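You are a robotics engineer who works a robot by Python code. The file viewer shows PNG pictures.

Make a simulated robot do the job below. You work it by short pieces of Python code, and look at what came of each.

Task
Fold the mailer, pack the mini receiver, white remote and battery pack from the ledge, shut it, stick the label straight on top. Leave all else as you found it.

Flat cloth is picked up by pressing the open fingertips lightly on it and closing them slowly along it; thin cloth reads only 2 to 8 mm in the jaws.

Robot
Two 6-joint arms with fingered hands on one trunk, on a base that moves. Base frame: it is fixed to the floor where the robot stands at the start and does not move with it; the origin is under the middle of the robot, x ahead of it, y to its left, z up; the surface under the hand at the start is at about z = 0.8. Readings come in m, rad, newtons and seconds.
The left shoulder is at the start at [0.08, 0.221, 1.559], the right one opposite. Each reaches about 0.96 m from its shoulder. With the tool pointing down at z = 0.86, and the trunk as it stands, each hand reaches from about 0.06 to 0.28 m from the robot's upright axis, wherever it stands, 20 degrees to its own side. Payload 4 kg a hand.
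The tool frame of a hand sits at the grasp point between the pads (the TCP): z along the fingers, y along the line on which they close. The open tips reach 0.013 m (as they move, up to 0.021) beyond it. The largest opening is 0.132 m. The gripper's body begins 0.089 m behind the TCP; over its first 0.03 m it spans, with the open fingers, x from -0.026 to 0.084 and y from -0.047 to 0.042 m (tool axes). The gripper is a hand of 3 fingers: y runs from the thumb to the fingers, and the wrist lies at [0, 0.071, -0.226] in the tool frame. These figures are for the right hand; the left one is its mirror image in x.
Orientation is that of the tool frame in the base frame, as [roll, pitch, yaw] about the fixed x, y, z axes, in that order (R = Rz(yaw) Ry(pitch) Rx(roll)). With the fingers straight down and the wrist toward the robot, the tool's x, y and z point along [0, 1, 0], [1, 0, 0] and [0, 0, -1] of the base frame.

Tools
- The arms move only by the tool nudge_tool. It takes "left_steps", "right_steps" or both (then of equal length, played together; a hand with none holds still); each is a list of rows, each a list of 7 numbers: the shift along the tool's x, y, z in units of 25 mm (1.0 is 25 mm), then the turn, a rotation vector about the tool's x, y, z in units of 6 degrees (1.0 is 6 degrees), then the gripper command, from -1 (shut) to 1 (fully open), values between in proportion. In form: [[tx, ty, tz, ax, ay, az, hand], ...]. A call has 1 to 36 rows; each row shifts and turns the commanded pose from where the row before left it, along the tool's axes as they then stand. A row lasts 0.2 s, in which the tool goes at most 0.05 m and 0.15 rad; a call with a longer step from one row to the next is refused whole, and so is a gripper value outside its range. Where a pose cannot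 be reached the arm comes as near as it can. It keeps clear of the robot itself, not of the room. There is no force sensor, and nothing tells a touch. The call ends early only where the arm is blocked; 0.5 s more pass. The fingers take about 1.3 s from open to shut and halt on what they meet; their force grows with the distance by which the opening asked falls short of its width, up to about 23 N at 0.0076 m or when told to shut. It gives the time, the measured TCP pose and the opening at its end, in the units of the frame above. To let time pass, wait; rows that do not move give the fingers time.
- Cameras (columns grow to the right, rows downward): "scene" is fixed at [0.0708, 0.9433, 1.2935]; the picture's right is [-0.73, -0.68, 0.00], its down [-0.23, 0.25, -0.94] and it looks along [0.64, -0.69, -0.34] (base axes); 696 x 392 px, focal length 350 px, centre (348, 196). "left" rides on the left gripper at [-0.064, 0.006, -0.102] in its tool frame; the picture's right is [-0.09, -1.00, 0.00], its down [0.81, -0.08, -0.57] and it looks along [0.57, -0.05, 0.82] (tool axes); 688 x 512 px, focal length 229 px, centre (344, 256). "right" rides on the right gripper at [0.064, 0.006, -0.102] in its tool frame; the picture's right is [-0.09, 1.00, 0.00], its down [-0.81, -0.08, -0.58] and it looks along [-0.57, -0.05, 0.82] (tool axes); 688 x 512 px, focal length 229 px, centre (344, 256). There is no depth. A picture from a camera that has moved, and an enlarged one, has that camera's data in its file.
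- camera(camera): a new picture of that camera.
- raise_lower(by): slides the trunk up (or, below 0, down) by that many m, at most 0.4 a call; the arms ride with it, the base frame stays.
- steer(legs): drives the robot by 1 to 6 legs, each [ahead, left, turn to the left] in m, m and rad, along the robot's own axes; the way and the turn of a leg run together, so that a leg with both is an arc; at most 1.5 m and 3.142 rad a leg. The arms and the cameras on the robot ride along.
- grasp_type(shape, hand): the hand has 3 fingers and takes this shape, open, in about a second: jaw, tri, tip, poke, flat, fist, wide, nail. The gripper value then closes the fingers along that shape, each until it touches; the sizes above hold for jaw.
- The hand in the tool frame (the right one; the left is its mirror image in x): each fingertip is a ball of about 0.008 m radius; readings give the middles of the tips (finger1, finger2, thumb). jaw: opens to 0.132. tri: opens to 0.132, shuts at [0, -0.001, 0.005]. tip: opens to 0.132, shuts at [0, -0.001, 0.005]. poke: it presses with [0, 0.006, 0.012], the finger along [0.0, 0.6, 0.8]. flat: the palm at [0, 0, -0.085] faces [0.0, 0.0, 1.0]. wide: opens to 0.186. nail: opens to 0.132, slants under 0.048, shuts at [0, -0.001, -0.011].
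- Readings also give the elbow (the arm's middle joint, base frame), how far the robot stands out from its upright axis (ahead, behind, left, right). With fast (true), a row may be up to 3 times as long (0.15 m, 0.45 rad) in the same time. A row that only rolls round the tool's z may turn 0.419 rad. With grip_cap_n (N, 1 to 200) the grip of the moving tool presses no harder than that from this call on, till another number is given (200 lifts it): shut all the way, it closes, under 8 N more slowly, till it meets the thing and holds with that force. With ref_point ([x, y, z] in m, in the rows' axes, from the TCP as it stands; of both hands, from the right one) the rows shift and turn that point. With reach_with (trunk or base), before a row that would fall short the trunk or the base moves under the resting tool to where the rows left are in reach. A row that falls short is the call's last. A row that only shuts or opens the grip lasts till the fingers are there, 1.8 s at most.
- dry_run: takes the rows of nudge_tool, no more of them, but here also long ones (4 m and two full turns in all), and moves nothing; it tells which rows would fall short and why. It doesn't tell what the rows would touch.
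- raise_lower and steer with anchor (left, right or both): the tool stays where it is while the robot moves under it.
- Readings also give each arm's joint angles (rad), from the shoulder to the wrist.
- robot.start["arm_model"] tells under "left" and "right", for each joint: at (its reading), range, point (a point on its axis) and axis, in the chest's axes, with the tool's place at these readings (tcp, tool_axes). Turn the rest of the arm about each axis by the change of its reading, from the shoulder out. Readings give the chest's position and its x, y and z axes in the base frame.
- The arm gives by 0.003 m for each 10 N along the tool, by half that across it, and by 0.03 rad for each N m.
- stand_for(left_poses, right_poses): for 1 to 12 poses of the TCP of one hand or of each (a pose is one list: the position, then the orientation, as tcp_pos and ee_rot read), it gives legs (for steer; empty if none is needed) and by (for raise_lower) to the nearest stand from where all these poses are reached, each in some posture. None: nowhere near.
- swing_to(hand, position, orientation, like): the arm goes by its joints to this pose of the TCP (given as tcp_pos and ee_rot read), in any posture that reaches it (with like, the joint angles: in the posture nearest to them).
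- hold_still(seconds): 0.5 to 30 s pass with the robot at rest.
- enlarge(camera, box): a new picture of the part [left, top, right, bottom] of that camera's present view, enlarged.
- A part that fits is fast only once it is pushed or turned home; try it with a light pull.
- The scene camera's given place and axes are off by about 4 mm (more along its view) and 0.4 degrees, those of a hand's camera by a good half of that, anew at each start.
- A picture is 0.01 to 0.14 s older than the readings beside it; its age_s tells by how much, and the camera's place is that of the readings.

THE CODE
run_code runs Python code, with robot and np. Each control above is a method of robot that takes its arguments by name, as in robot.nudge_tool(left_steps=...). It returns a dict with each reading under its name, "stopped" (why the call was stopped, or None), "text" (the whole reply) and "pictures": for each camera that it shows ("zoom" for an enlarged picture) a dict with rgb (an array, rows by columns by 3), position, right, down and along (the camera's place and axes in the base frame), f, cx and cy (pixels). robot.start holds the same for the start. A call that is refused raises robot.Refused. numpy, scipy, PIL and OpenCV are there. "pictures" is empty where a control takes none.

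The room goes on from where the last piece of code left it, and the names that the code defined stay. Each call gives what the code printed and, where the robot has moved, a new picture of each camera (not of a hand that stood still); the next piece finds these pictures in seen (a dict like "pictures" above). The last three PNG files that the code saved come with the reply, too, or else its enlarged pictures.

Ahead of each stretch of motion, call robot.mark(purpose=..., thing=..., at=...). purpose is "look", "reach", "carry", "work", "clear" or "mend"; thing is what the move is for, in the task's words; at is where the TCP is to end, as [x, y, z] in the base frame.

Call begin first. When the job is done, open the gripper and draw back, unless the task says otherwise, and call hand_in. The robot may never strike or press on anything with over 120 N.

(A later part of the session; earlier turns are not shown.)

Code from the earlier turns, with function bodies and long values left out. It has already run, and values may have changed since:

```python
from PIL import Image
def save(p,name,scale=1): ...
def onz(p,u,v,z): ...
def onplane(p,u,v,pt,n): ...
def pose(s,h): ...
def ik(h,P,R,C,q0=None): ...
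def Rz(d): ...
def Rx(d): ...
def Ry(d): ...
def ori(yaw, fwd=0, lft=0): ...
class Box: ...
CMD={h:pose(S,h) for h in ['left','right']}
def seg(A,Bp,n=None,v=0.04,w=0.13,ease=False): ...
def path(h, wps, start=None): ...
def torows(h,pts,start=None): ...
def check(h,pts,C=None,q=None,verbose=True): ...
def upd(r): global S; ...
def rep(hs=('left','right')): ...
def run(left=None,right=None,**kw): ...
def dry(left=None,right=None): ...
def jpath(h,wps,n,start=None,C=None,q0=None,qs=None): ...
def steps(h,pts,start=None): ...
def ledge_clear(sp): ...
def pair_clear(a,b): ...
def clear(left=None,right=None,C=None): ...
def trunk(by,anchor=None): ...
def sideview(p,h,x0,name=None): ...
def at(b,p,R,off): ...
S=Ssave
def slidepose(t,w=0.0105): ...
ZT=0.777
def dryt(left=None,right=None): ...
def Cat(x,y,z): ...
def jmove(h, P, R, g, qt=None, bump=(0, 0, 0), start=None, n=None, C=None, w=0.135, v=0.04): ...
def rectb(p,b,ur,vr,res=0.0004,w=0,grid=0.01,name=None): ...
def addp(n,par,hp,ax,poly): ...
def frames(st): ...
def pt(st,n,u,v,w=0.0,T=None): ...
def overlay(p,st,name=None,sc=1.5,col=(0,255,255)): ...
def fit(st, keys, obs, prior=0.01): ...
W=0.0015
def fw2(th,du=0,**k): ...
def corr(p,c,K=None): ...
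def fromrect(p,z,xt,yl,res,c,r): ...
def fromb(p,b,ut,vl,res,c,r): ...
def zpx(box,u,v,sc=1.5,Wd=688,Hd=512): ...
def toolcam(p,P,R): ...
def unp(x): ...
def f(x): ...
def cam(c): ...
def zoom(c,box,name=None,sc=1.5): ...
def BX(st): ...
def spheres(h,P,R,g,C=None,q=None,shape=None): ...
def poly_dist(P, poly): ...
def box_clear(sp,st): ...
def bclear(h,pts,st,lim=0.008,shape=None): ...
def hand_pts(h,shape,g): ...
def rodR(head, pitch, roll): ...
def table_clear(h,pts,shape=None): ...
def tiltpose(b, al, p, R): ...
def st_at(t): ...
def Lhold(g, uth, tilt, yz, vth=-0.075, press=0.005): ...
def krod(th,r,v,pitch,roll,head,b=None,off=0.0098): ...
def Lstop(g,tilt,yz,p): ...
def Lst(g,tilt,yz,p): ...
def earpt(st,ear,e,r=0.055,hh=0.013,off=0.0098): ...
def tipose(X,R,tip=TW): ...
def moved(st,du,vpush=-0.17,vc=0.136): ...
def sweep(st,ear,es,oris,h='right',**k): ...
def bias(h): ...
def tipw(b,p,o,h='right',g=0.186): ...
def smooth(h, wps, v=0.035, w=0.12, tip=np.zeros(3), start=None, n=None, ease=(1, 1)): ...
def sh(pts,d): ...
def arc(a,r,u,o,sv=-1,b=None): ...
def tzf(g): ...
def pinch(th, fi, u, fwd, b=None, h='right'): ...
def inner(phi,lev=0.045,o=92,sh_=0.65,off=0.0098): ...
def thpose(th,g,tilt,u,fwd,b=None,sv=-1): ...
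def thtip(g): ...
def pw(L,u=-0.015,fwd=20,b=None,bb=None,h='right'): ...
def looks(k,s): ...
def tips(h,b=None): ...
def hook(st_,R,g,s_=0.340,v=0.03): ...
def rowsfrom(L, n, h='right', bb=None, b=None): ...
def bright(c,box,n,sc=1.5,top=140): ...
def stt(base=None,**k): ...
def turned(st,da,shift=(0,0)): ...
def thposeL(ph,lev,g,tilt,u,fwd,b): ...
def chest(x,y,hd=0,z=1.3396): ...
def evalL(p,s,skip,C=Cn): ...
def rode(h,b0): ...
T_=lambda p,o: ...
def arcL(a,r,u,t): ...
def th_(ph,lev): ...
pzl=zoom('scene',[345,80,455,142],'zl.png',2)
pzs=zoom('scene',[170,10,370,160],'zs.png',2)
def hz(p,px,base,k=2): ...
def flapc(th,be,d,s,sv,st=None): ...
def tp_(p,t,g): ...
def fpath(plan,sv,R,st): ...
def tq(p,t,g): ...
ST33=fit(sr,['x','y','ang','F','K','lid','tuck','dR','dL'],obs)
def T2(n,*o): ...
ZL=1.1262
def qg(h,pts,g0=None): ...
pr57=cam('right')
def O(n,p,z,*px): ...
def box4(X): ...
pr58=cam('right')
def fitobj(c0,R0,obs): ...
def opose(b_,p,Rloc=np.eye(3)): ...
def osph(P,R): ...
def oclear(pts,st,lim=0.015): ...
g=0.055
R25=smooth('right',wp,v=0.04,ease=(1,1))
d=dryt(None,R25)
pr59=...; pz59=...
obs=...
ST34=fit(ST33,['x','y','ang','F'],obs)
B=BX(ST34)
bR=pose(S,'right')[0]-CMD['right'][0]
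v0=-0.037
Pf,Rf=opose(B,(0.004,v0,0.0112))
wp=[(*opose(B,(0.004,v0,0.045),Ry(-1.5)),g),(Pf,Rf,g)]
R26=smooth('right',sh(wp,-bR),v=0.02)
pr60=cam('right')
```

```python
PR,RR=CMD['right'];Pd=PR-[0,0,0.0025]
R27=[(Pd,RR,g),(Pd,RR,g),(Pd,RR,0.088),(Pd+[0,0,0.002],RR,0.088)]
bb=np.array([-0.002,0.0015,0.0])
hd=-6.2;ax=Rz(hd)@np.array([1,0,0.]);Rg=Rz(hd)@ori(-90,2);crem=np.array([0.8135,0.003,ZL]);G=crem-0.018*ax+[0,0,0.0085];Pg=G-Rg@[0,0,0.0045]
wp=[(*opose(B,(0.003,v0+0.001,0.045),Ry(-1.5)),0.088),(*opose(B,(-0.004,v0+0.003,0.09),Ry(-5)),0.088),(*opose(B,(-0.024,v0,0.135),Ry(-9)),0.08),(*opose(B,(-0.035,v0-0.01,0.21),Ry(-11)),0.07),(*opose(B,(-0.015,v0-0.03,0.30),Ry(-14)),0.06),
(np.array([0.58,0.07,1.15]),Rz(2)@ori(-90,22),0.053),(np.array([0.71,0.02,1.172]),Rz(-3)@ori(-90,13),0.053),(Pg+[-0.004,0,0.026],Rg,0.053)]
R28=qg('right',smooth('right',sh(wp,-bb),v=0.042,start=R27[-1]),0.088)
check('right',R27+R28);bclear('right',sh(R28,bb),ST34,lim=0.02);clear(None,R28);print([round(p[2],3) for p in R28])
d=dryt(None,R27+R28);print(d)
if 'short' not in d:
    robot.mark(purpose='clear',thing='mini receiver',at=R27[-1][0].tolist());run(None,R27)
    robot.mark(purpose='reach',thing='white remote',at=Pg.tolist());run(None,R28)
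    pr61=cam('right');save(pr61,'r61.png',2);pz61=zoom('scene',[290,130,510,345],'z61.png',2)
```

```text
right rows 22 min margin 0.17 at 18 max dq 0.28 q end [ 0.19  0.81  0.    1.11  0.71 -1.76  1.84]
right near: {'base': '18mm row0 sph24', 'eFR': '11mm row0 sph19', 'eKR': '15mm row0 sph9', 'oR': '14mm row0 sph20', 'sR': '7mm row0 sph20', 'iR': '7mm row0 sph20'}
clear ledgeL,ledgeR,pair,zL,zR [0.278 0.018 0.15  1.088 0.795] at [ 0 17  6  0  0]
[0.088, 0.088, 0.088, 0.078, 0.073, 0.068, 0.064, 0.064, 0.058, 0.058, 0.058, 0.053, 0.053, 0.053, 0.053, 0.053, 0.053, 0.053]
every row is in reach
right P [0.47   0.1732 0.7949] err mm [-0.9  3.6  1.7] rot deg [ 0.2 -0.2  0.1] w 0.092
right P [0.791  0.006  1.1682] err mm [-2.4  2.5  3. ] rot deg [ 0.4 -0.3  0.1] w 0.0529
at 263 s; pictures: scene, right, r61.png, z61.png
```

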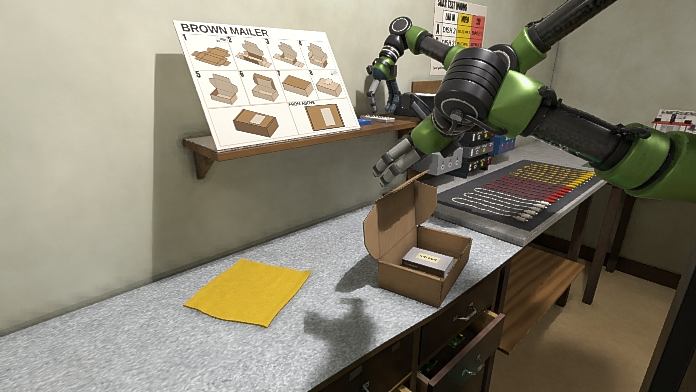

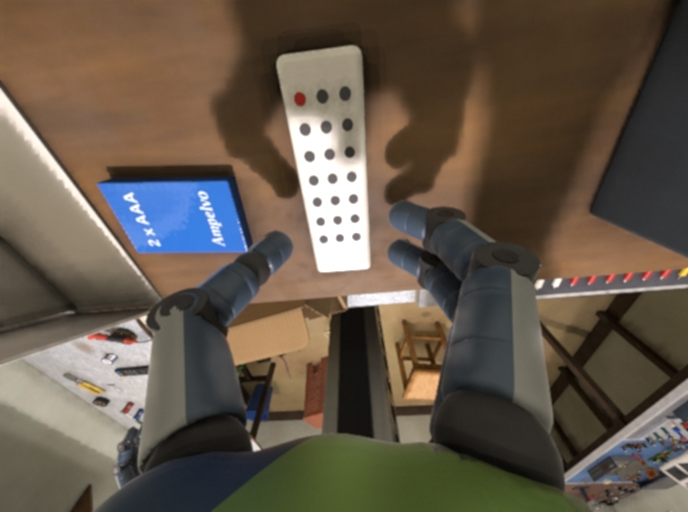

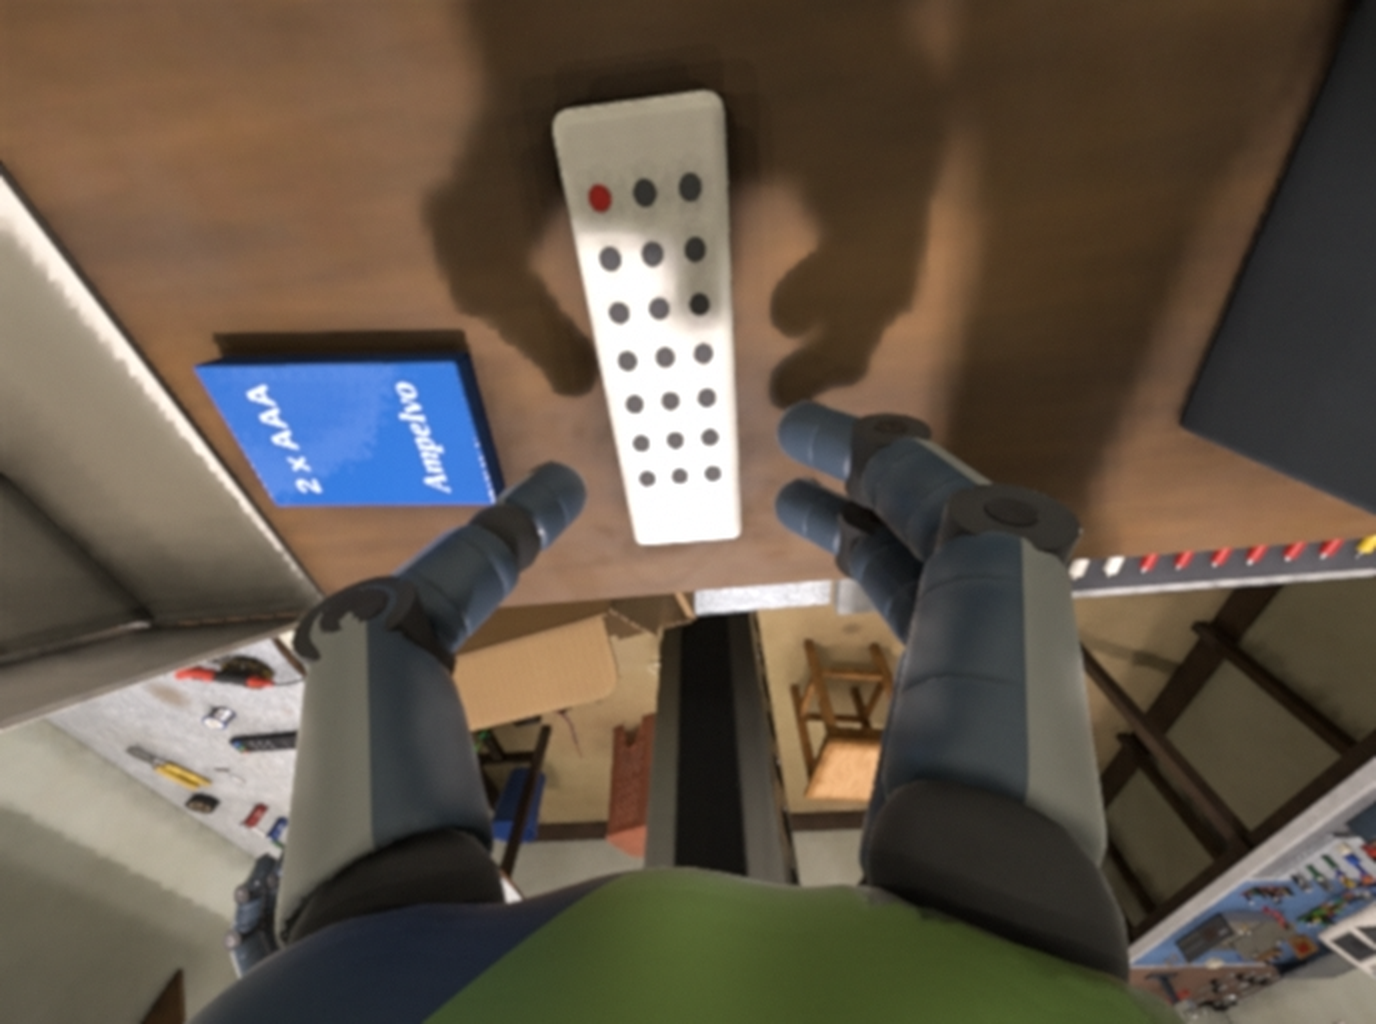

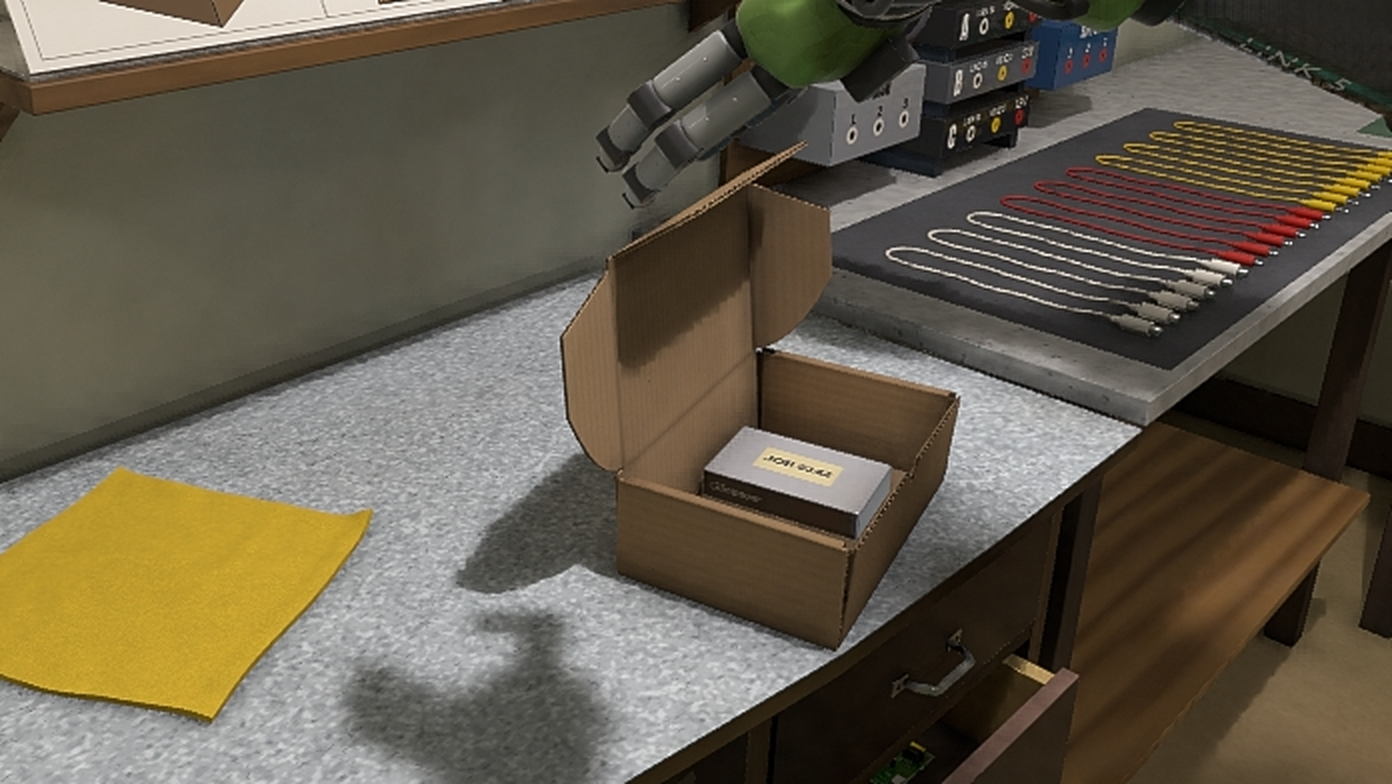

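```python
rem=O('rem',pr61,1.137,(637,547),(741,539),(724,87),(550,110));crem=box4(rem)
bat=O('bat',pr61,1.1373,(280,506),(493,503),(456,359),(196,366));cbat=box4(bat)
T2('red',(pr61,599,198),(pr57,358,313),(pzl,257,450));T2('bat BL',(pr61,196,366),(pr57,85,459),(pr58,29,423))
bR=pose(S,'right')[0]-CMD['right'][0]
hd=-6.3;ax=Rz(hd)@np.array([1,0,0.]);Rg=Rz(hd)@ori(-90,2);G=np.r_[crem[:2],ZL]-0.017*ax+[0,0,0.0082];Pg=G-Rg@[0,0,0.0045];print(Pg,bR)
R29=seg((*CMD['right'],0.053),(Pg-bR,Rg,0.053),n=4,ease=True)
robot.mark(purpose='reach',thing='white remote',at=Pg.tolist())
run(None,R29);tips('right',Box(0,0,0,ZL));pz=zoom('scene',[355,90,415,135],'z62.png',1.5)
```

```text
rem [[0.7544, 0.0313], [0.7506, -0.0075], [0.8752, -0.0212], [0.8794, 0.0185]]
  centre [0.8149 0.0053 1.137 ] len 0.1255 wid 0.0395 hd -6.1 -5.8
bat [[0.7969, 0.1522], [0.7833, 0.0764], [0.832, 0.0659], [0.8457, 0.1438]]
  centre [0.8145 0.1095 1.1373] len 0.0496 wid 0.0781 hd -11.0 -10.1
red [0.8604 0.0113 1.1396] [1.  1.2 0.5]
bat BL [0.8449 0.1487 1.1331] [0.6 0.7 0.7]
[0.7979 0.0071 1.1389] [-0.0024  0.0025  0.003 ]
right P [0.7978 0.0071 1.1405] err mm [-2.5  2.5  4.6] rot deg [-0.  -0.4  0.2] w 0.053
right 0.053 [[0.8065, -0.0271, 0.0093], [0.7831, -0.0256, 0.0089], [0.8016, 0.0421, 0.0102]]
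at 264 s; pictures: scene, right, z62.png
```

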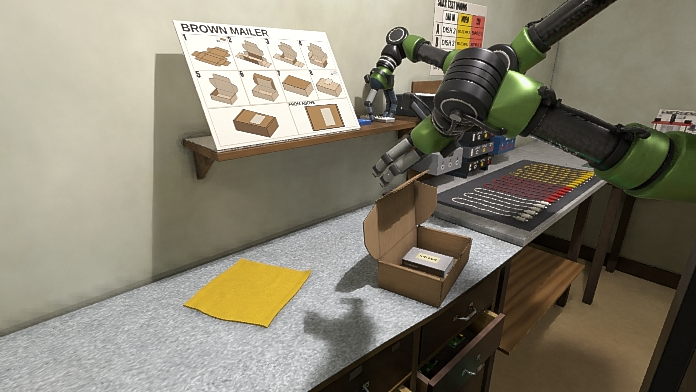

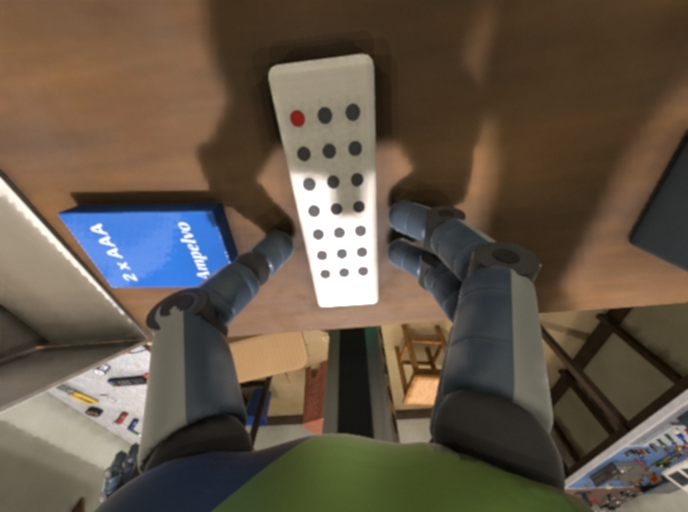

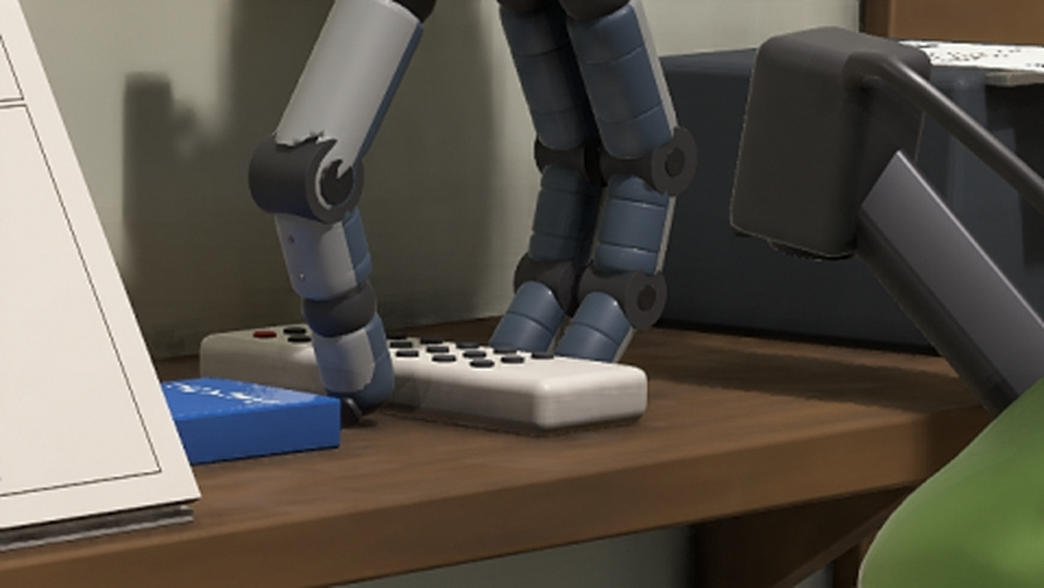

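```python
PR,RR=CMD['right'];g=0.022
run(None,[(PR+[0,0,0.0008],RR,g)]*3,grip_cap_n=12);tips('right',Box(0,0,0,ZL))
w_=S['right_gripper_width']
if 0.031<w_<0.046:
    robot.mark(purpose='carry',thing='white remote',at=(Pg+[-0.02,0.002,0.03]).tolist())
    run(None,smooth('right',[(PR+[-0.002,0,0.014],RR,g),(PR+[-0.025,0.002,0.033],RR,g)],v=0.014,ease=(1,0)))
pr63=cam('right');save(pr63,'r63.png',2);pz63=zoom('scene',[345,70,455,142],'z63.png',2)
```

```text
right P [0.7981 0.0066 1.1401] err mm [-2.2  2.   3.4] rot deg [ 0.  -0.3  0.3] w 0.0376
right 0.0376 [[0.8078, -0.0205, 0.0089], [0.784, -0.0187, 0.01], [0.8015, 0.032, 0.0108]]
right P [0.7739 0.0091 1.1705] err mm [-1.4  2.5  1.6] rot deg [ 0.  -0.5  0.2] w 0.0375
at 267 s; pictures: scene, right, r63.png, z63.png
```

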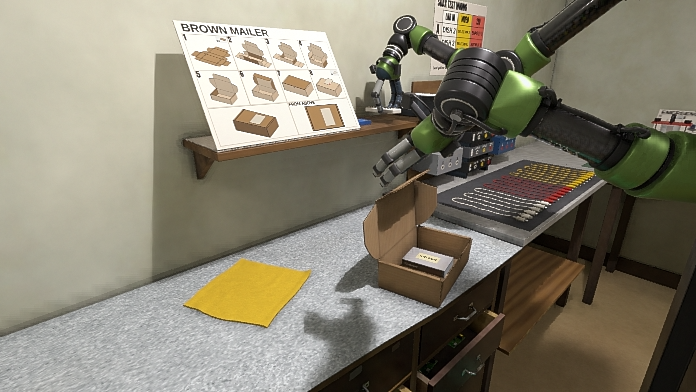

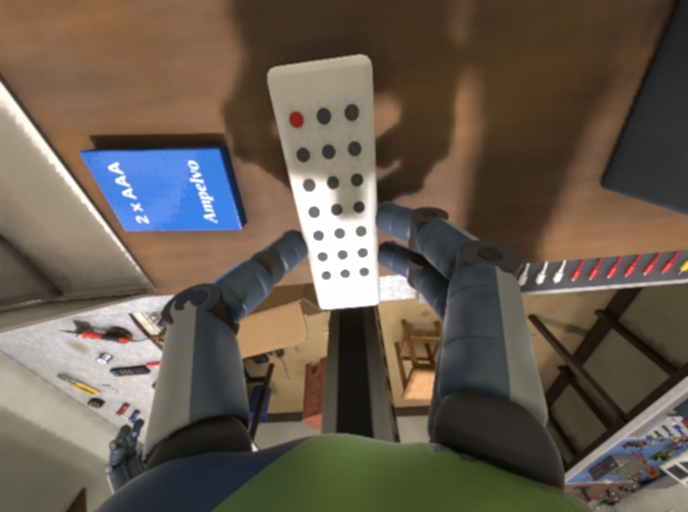

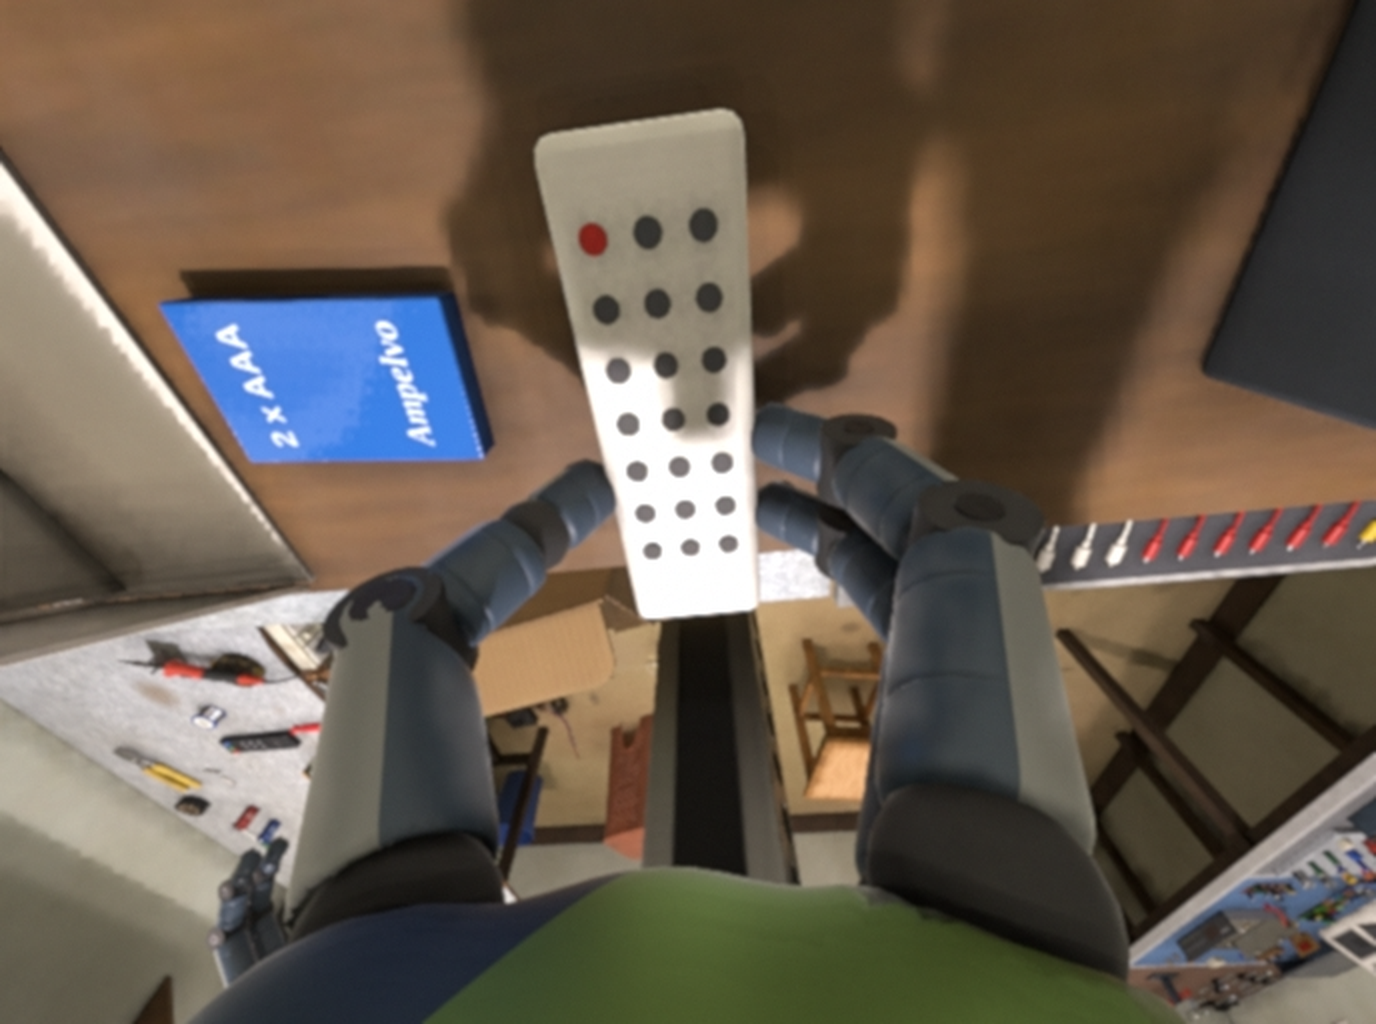

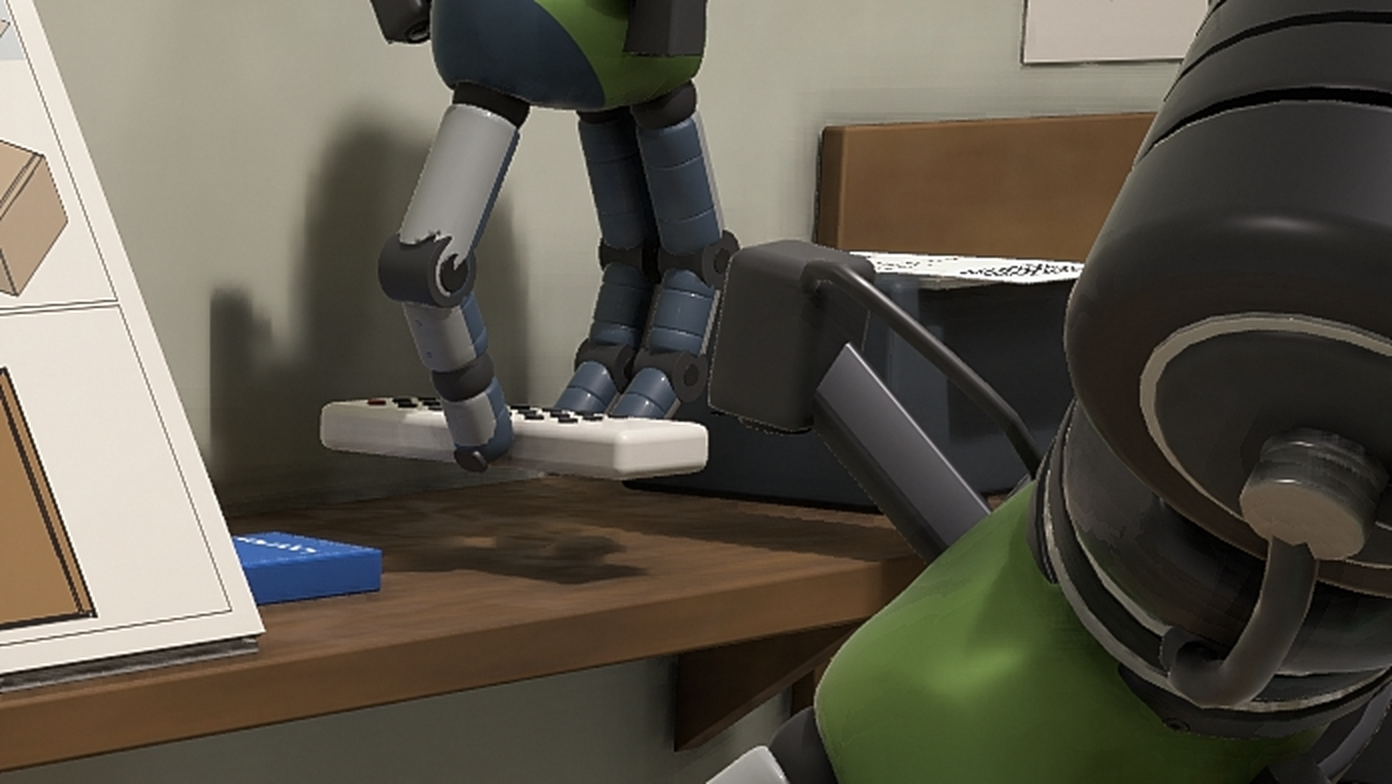

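```python
P,R=pose(S,'right');a,b,h_=0.0625,0.0203,0.0065
c=np.r_[crem[:2],ZL+h_]+(P-np.array([0.7981,0.0066,1.1401]))
c,Ro=fitobj(c,Rz(hd),[(pr63,(-a,b,0.005),(639,620)),(pr63,(-a,-b,0.005),(759,612)),(pr63,(a,-b,0.005),(744,105)),(pr63,(a,b,0.005),(531,137)),(pz63,(a,b,0),(320,425)),(pz63,(-a,b,0),(619,455)),(pz63,(-a,-b,0),(709,447))])
OB=dict(c=R.T@(c-P),R=R.T@Ro,h=np.array([a,b,h_]))
crB,RrB=fitobj(B.p(0.005,-0.037,0.0115),Rz(10),[(pz61,(0.059,0.039,0.0115),(703,467)),(pz61,(0.059,-0.039,0.0115),(746,427)),(pz61,(-0.059,-0.039,0.0115),(893,466)),(pz61,(-0.059,0.039,0.0115),(854,514)),(pz61,(-0.059,0.039,-0.0115),(853,540))]);print(B.inv(crB))
v0=-0.033;bb=np.array([-0.002,0.002,0.0005])
wp=[(np.array([0.68,0.03,1.178]),Rz(-2)@ori(-90,16),g),(np.array([0.55,0.085,1.16]),Rz(4)@ori(-90,23),g),(*opose(B,(-0.044,v0-0.01,0.285),Ry(-17)),g),(*opose(B,(-0.04,v0,0.20),Ry(-15)),g),(*opose(B,(-0.02,v0,0.135),Ry(-12)),g),(*opose(B,(0.002,v0,0.088),Ry(-7)),g),(*opose(B,(0.004,v0,0.052),Ry(-2)),g)]
R30=smooth('right',sh(wp,-bb),v=0.04);check('right',R30);bclear('right',[(p+bb,r,0.04) for p,r,g_ in R30],ST34,lim=0.025);oclear(sh(R30,bb),ST34,0.025);clear(None,R30)
Pf,Rf=opose(B,(0.004,v0,0.0295));bclear('right',[(Pf,Rf,0.052)],ST34,lim=0.025);print(dryt(None,R30))
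```

```text
c [0.7888 0.0079 1.1628] rpy [ 1.1  0.2 -5.8] res [1.3 0.8 1.2 0.8 1.5 0.7 1.1]
c [0.4891 0.1806 0.7911] rpy [0.2 1.  8.2] res [0.5 0.6 0.5 1.1 0.8]
[ 0.0075 -0.0331  0.0141]
right rows 18 min margin 0.15 at 3 max dq 0.26 q end [-0.3  -0.03  0.    1.41  0.68 -1.18  1.63]
right near: {'lid': '21mm row17 sph4', 'tuck': '8mm row15 sph4'}
obj near: {'F': '19mm row17', 'K': '11mm row17', 'lid': '13mm row16', 'tuck': '24mm row11'} ledge 0.026
clear ledgeL,ledgeR,pair,zL,zR [0.278 0.024 0.145 1.088 0.818] at [ 0  0 10  0 17]
right near: {'base': '20mm row0 sph33', 'lid': '15mm row0 sph4', 'tuck': '12mm row0 sph0', 'eFR': '22mm row0 sph20', 'oR': '23mm row0 sph20', 'sR': '17mm row0 sph20', 'iR': '17mm row0 sph20'}
every row is in reach
at 267 s; pictures: scene
```

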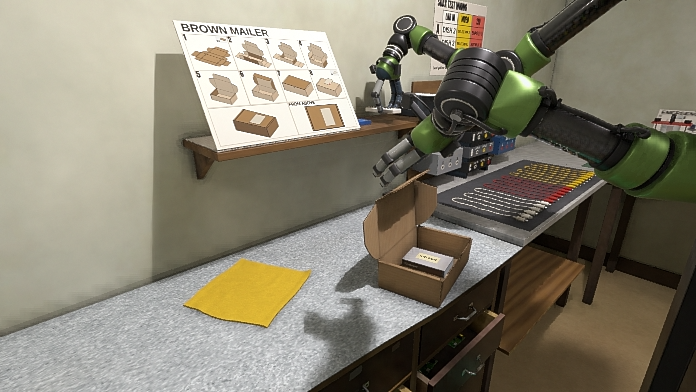

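```python
wp[4]=(*opose(B,(-0.024,v0,0.135),Ry(-13)),g);wp[5]=(*opose(B,(-0.001,v0,0.088),Ry(-9)),g);wp[6]=(*opose(B,(0.004,v0,0.05),Ry(-2)),g)
R30=smooth('right',sh(wp,-bb),v=0.04);bclear('right',[(p+bb,r,0.04) for p,r,g_ in R30],ST34,lim=0.025);oclear(sh(R30,bb),ST34,0.025)
robot.mark(purpose='carry',thing='white remote',at=Pf.tolist())
run(None,R30);pr64=cam('right');overlay(pr64,ST34,'r64.png',2);za=bright('scene',[390,230,470,290],'za.png',1.5,top=200)
```

```text
right near: {'lid': '21mm row17 sph4', 'tuck': '14mm row15 sph4'}
obj near: {'F': '18mm row15', 'K': '11mm row17', 'lid': '15mm row16', 'tuck': '22mm row11'} ledge 0.026
right P [0.4721 0.1772 0.8335] err mm [-0.5  2.1 -0.1] rot deg [ 0.3 -0.5  0.1] w 0.0375
at 271 s; pictures: scene, right, r64.png, za.png
```

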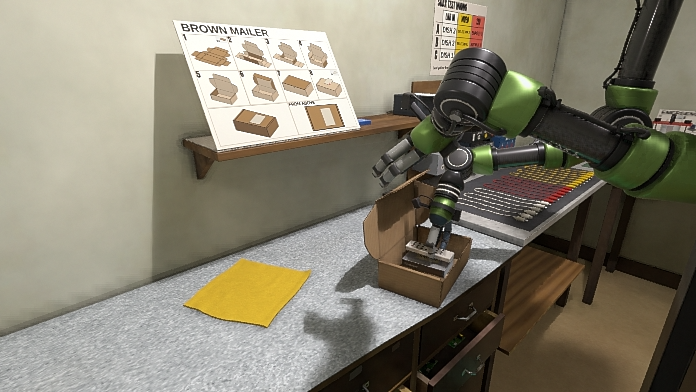

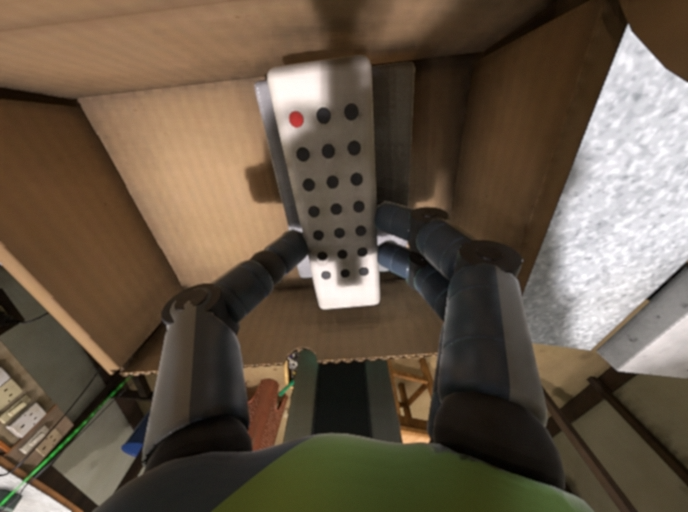

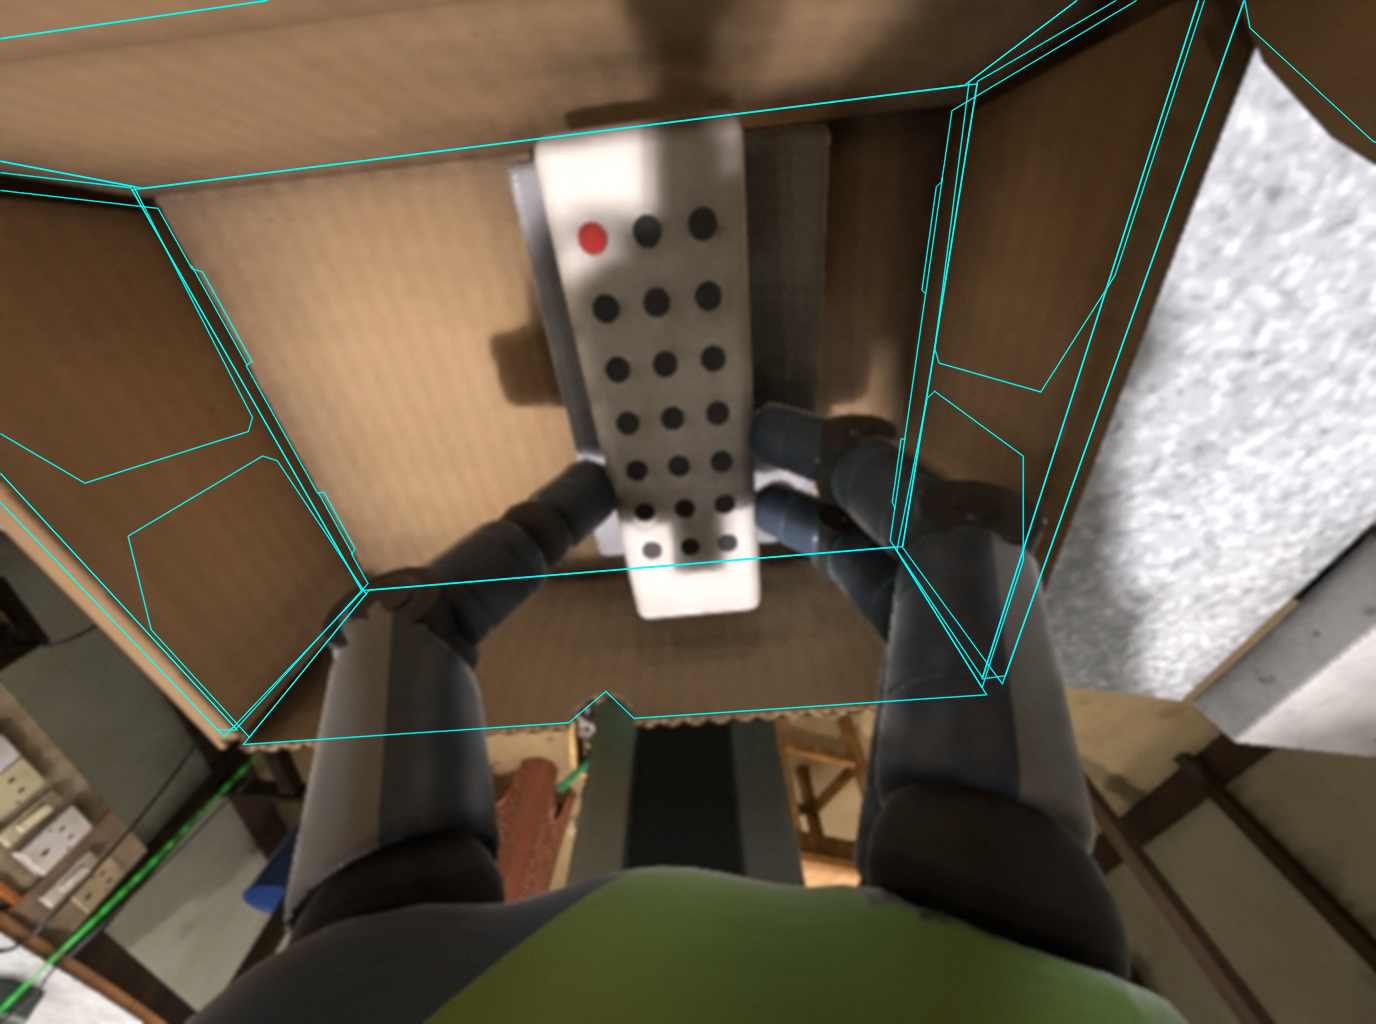

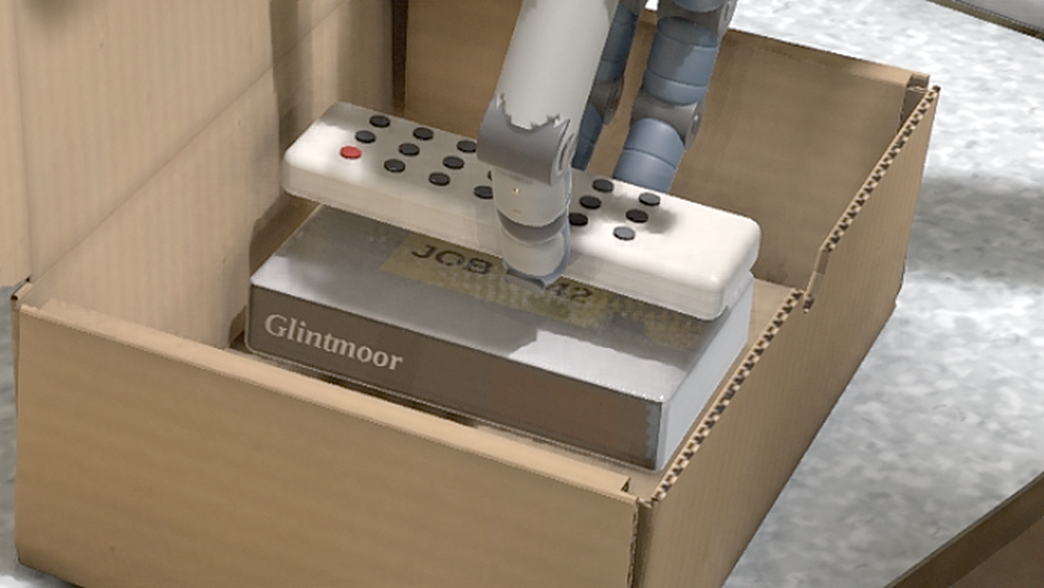

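```python
P,R=pose(S,'right')
for n,px,xx in [('f pip out',(1048,522),0.021),('f dip out',(895,432),0.020),('t pip out',(327,635),0.009)]:
    X=onplane(pr64,px[0]/2,px[1]/2,P+R@[xx,0,0],R[:,0]);print(n,(R.T@(X-P)).round(4))
print(hand_pts('right','wide',0.0375)[[7,8,9,10,11,25,27,29]].round(4))
for px in [(510,168),(600,555),(829,124)]: print('rec',B.inv(onz(pr64,px[0]/2,px[1]/2,ZT+0.0245)).round(4))
for px in [(0,475),(232,727)]: print('left wall top inner',B.inv(onz(pr64,px[0]/2,px[1]/2,ZT+0.074)).round(4))
for px in [(157,199),(362,575),(965,105)]: print('floor corner',B.inv(onz(pr64,px[0]/2,px[1]/2,ZT+0.002)).round(4))
# the stand of the sheet
T2('stand corner',(pr63,312,580),(pr58,196,644),(pzl,190,620))
for z in (ZL,ZL+0.004): O('slab',pr63,z,(0,148),(312,580));O('slab',pr57,z,(0,388),(232,660));O('slab',pr61,z,(0,163),(322,595))
n_=np.array([0.075,1,0]);c_=np.array([0.739,0.172,ZL])
for px in [(195,608),(0,78)]: print('sheet edge',onplane(pzl,px[0]/2,px[1]/2,c_,n_).round(4))
print('sheet top right',onplane(pzs,987/2,116/2,c_,n_).round(4))
za=bright('right',[0,0,10,10],'za.png');Image.fromarray(np.asarray(pr63['rgb']).astype('uint8')[50:380,0:260]).resize((1040,1320),Image.LANCZOS).save('za.png')
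```

```text
f pip out [ 0.021   0.0546 -0.0508]
f dip out [ 0.02    0.0458 -0.0171]
t pip out [ 0.009  -0.0586 -0.0519]
[[ 0.012   0.0272  0.005   0.008 ]
 [ 0.012   0.0319 -0.0036  0.008 ]
 [ 0.012   0.0366 -0.0121  0.0095]
 [ 0.012   0.0442 -0.0267  0.0095]
 [ 0.012   0.0519 -0.0414  0.0115]
 [ 0.     -0.0272  0.005   0.008 ]
 [ 0.     -0.0366 -0.0121  0.0095]
 [ 0.     -0.0528 -0.0374  0.0115]]
rec [0.0666 0.0019 0.0245]
rec [-0.0502  0.002   0.0245]
rec [ 0.0675 -0.0763  0.0245]
left wall top inner [0.017  0.1131 0.074 ]
left wall top inner [-0.0695  0.1133  0.074 ]
floor corner [0.073  0.1138 0.002 ]
floor corner [-0.0655  0.1156  0.002 ]
floor corner [ 0.0717 -0.1189  0.002 ]
stand corner [0.7389 0.1786 1.1274] [0.8 0.5 0.3]
slab [[0.8852, 0.1673], [0.7388, 0.1804]]
slab [[0.8759, 0.1656], [0.7378, 0.1771]]
slab [[0.9009, 0.1666], [0.7479, 0.1781]]
slab [[0.8838, 0.1626], [0.7414, 0.1754]]
slab [[0.8751, 0.1594], [0.7402, 0.1707]]
slab [[0.8996, 0.1618], [0.7507, 0.1731]]
sheet edge [0.743  0.1717 1.1289]
sheet edge [0.8074 0.1669 1.2433]
sheet top right [0.8887 0.1608 1.3922]
at 271 s; pictures: za.png
```

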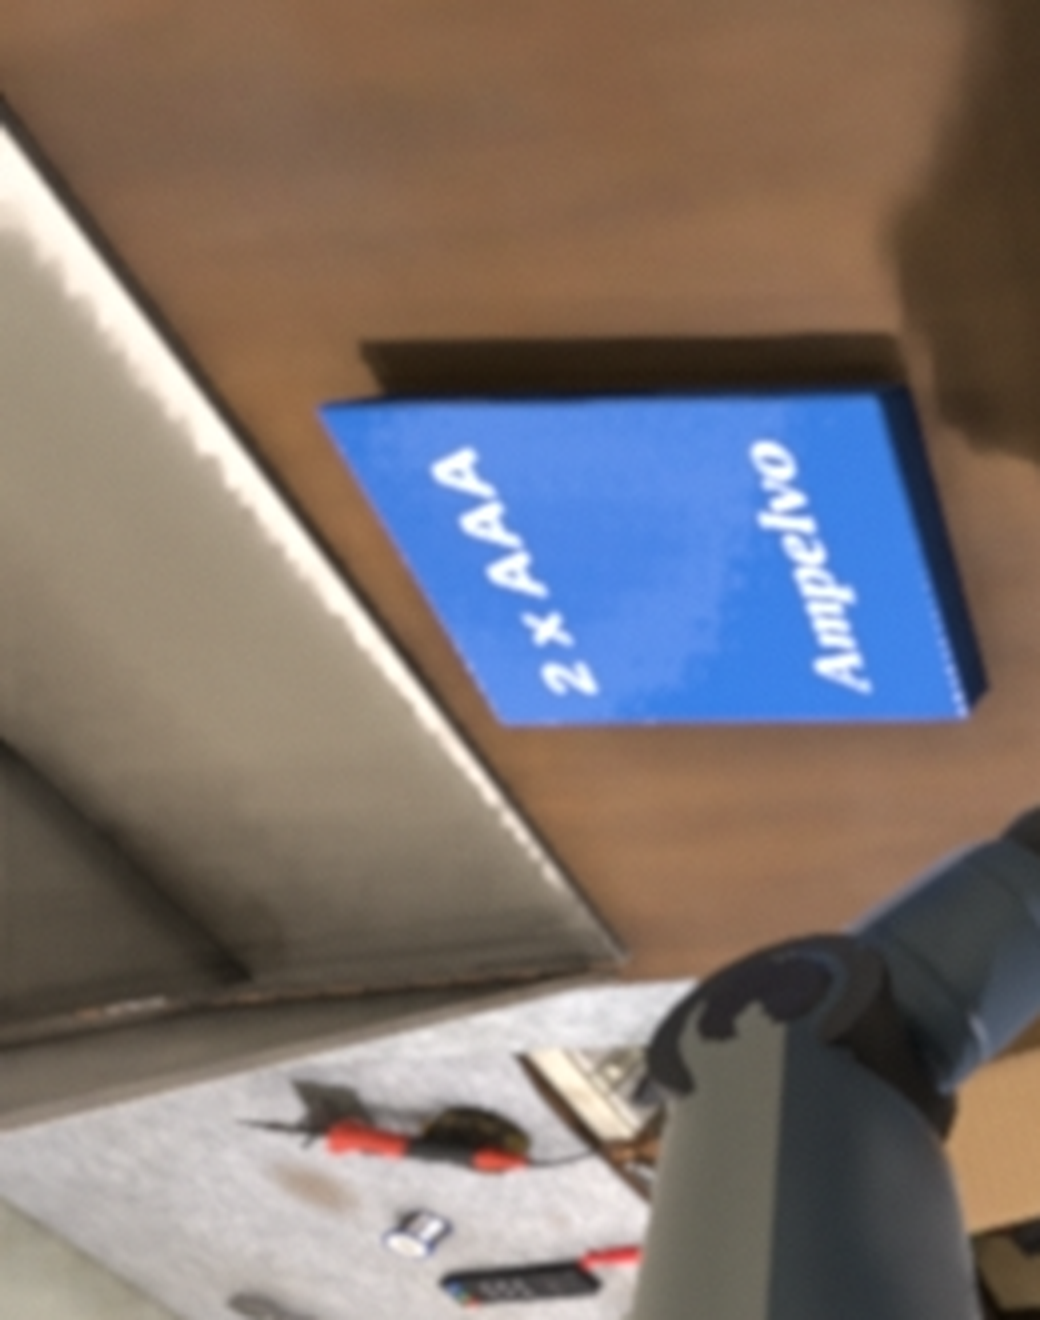

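```python
bR=pose(S,'right')[0]-CMD['right'][0];v1=0.0495
Pf,Rf=opose(B,(0.003,v1,0.0085))
wp=[(*opose(B,(0.003,0.03,0.05),Ry(-2)),g),(*opose(B,(0.003,v1-0.002,0.036),Ry(-1)),g),(Pf+[0,0,0.012],Rf,g),(Pf,Rf,g)]
R31=smooth('right',sh(wp,-bR),v=0.018);check('right',R31);bclear('right',[(p+bR,r,0.038) for p,r,g_ in R31],ST34,lim=0.02);clear(None,R31)
robot.mark(purpose='carry',thing='white remote',at=Pf.tolist())
run(None,R31);tips('right');pr65=cam('right');overlay(pr65,ST34,'r65.png',2);za=bright('scene',[380,230,470,300],'za.png',1.5,top=200)
```

```text
right rows 8 min margin 0.35 at 7 max dq 0.09 q end [-0.49  0.13  0.    1.1   0.72 -0.97  1.7 ]
right near: {'base': '-1mm row7 sph33', 'lid': '14mm row7 sph4', 'tuck': '13mm row6 sph0', 'eFL': '4mm row6 sph29', 'eKL': '14mm row7 sph29', 'oL': '7mm row6 sph29', 'sL': '2mm row5 sph29', 'iL': '0mm row6 sph29'}
clear ledgeL,ledgeR,pair,zL,zR [0.278 0.209 0.14  1.088 0.776] at [0 0 5 0 7]
right P [0.4546 0.2594 0.7957] err mm [-1.   3.4  2.5] rot deg [-0.  -0.4  0.1] w 0.0379
right 0.0379 [[0.0004, 0.0246, 0.0144], [-0.0234, 0.0245, 0.0146], [-0.0116, 0.0766, 0.0149]]
at 274 s; pictures: scene, right, r65.png, za.png
```

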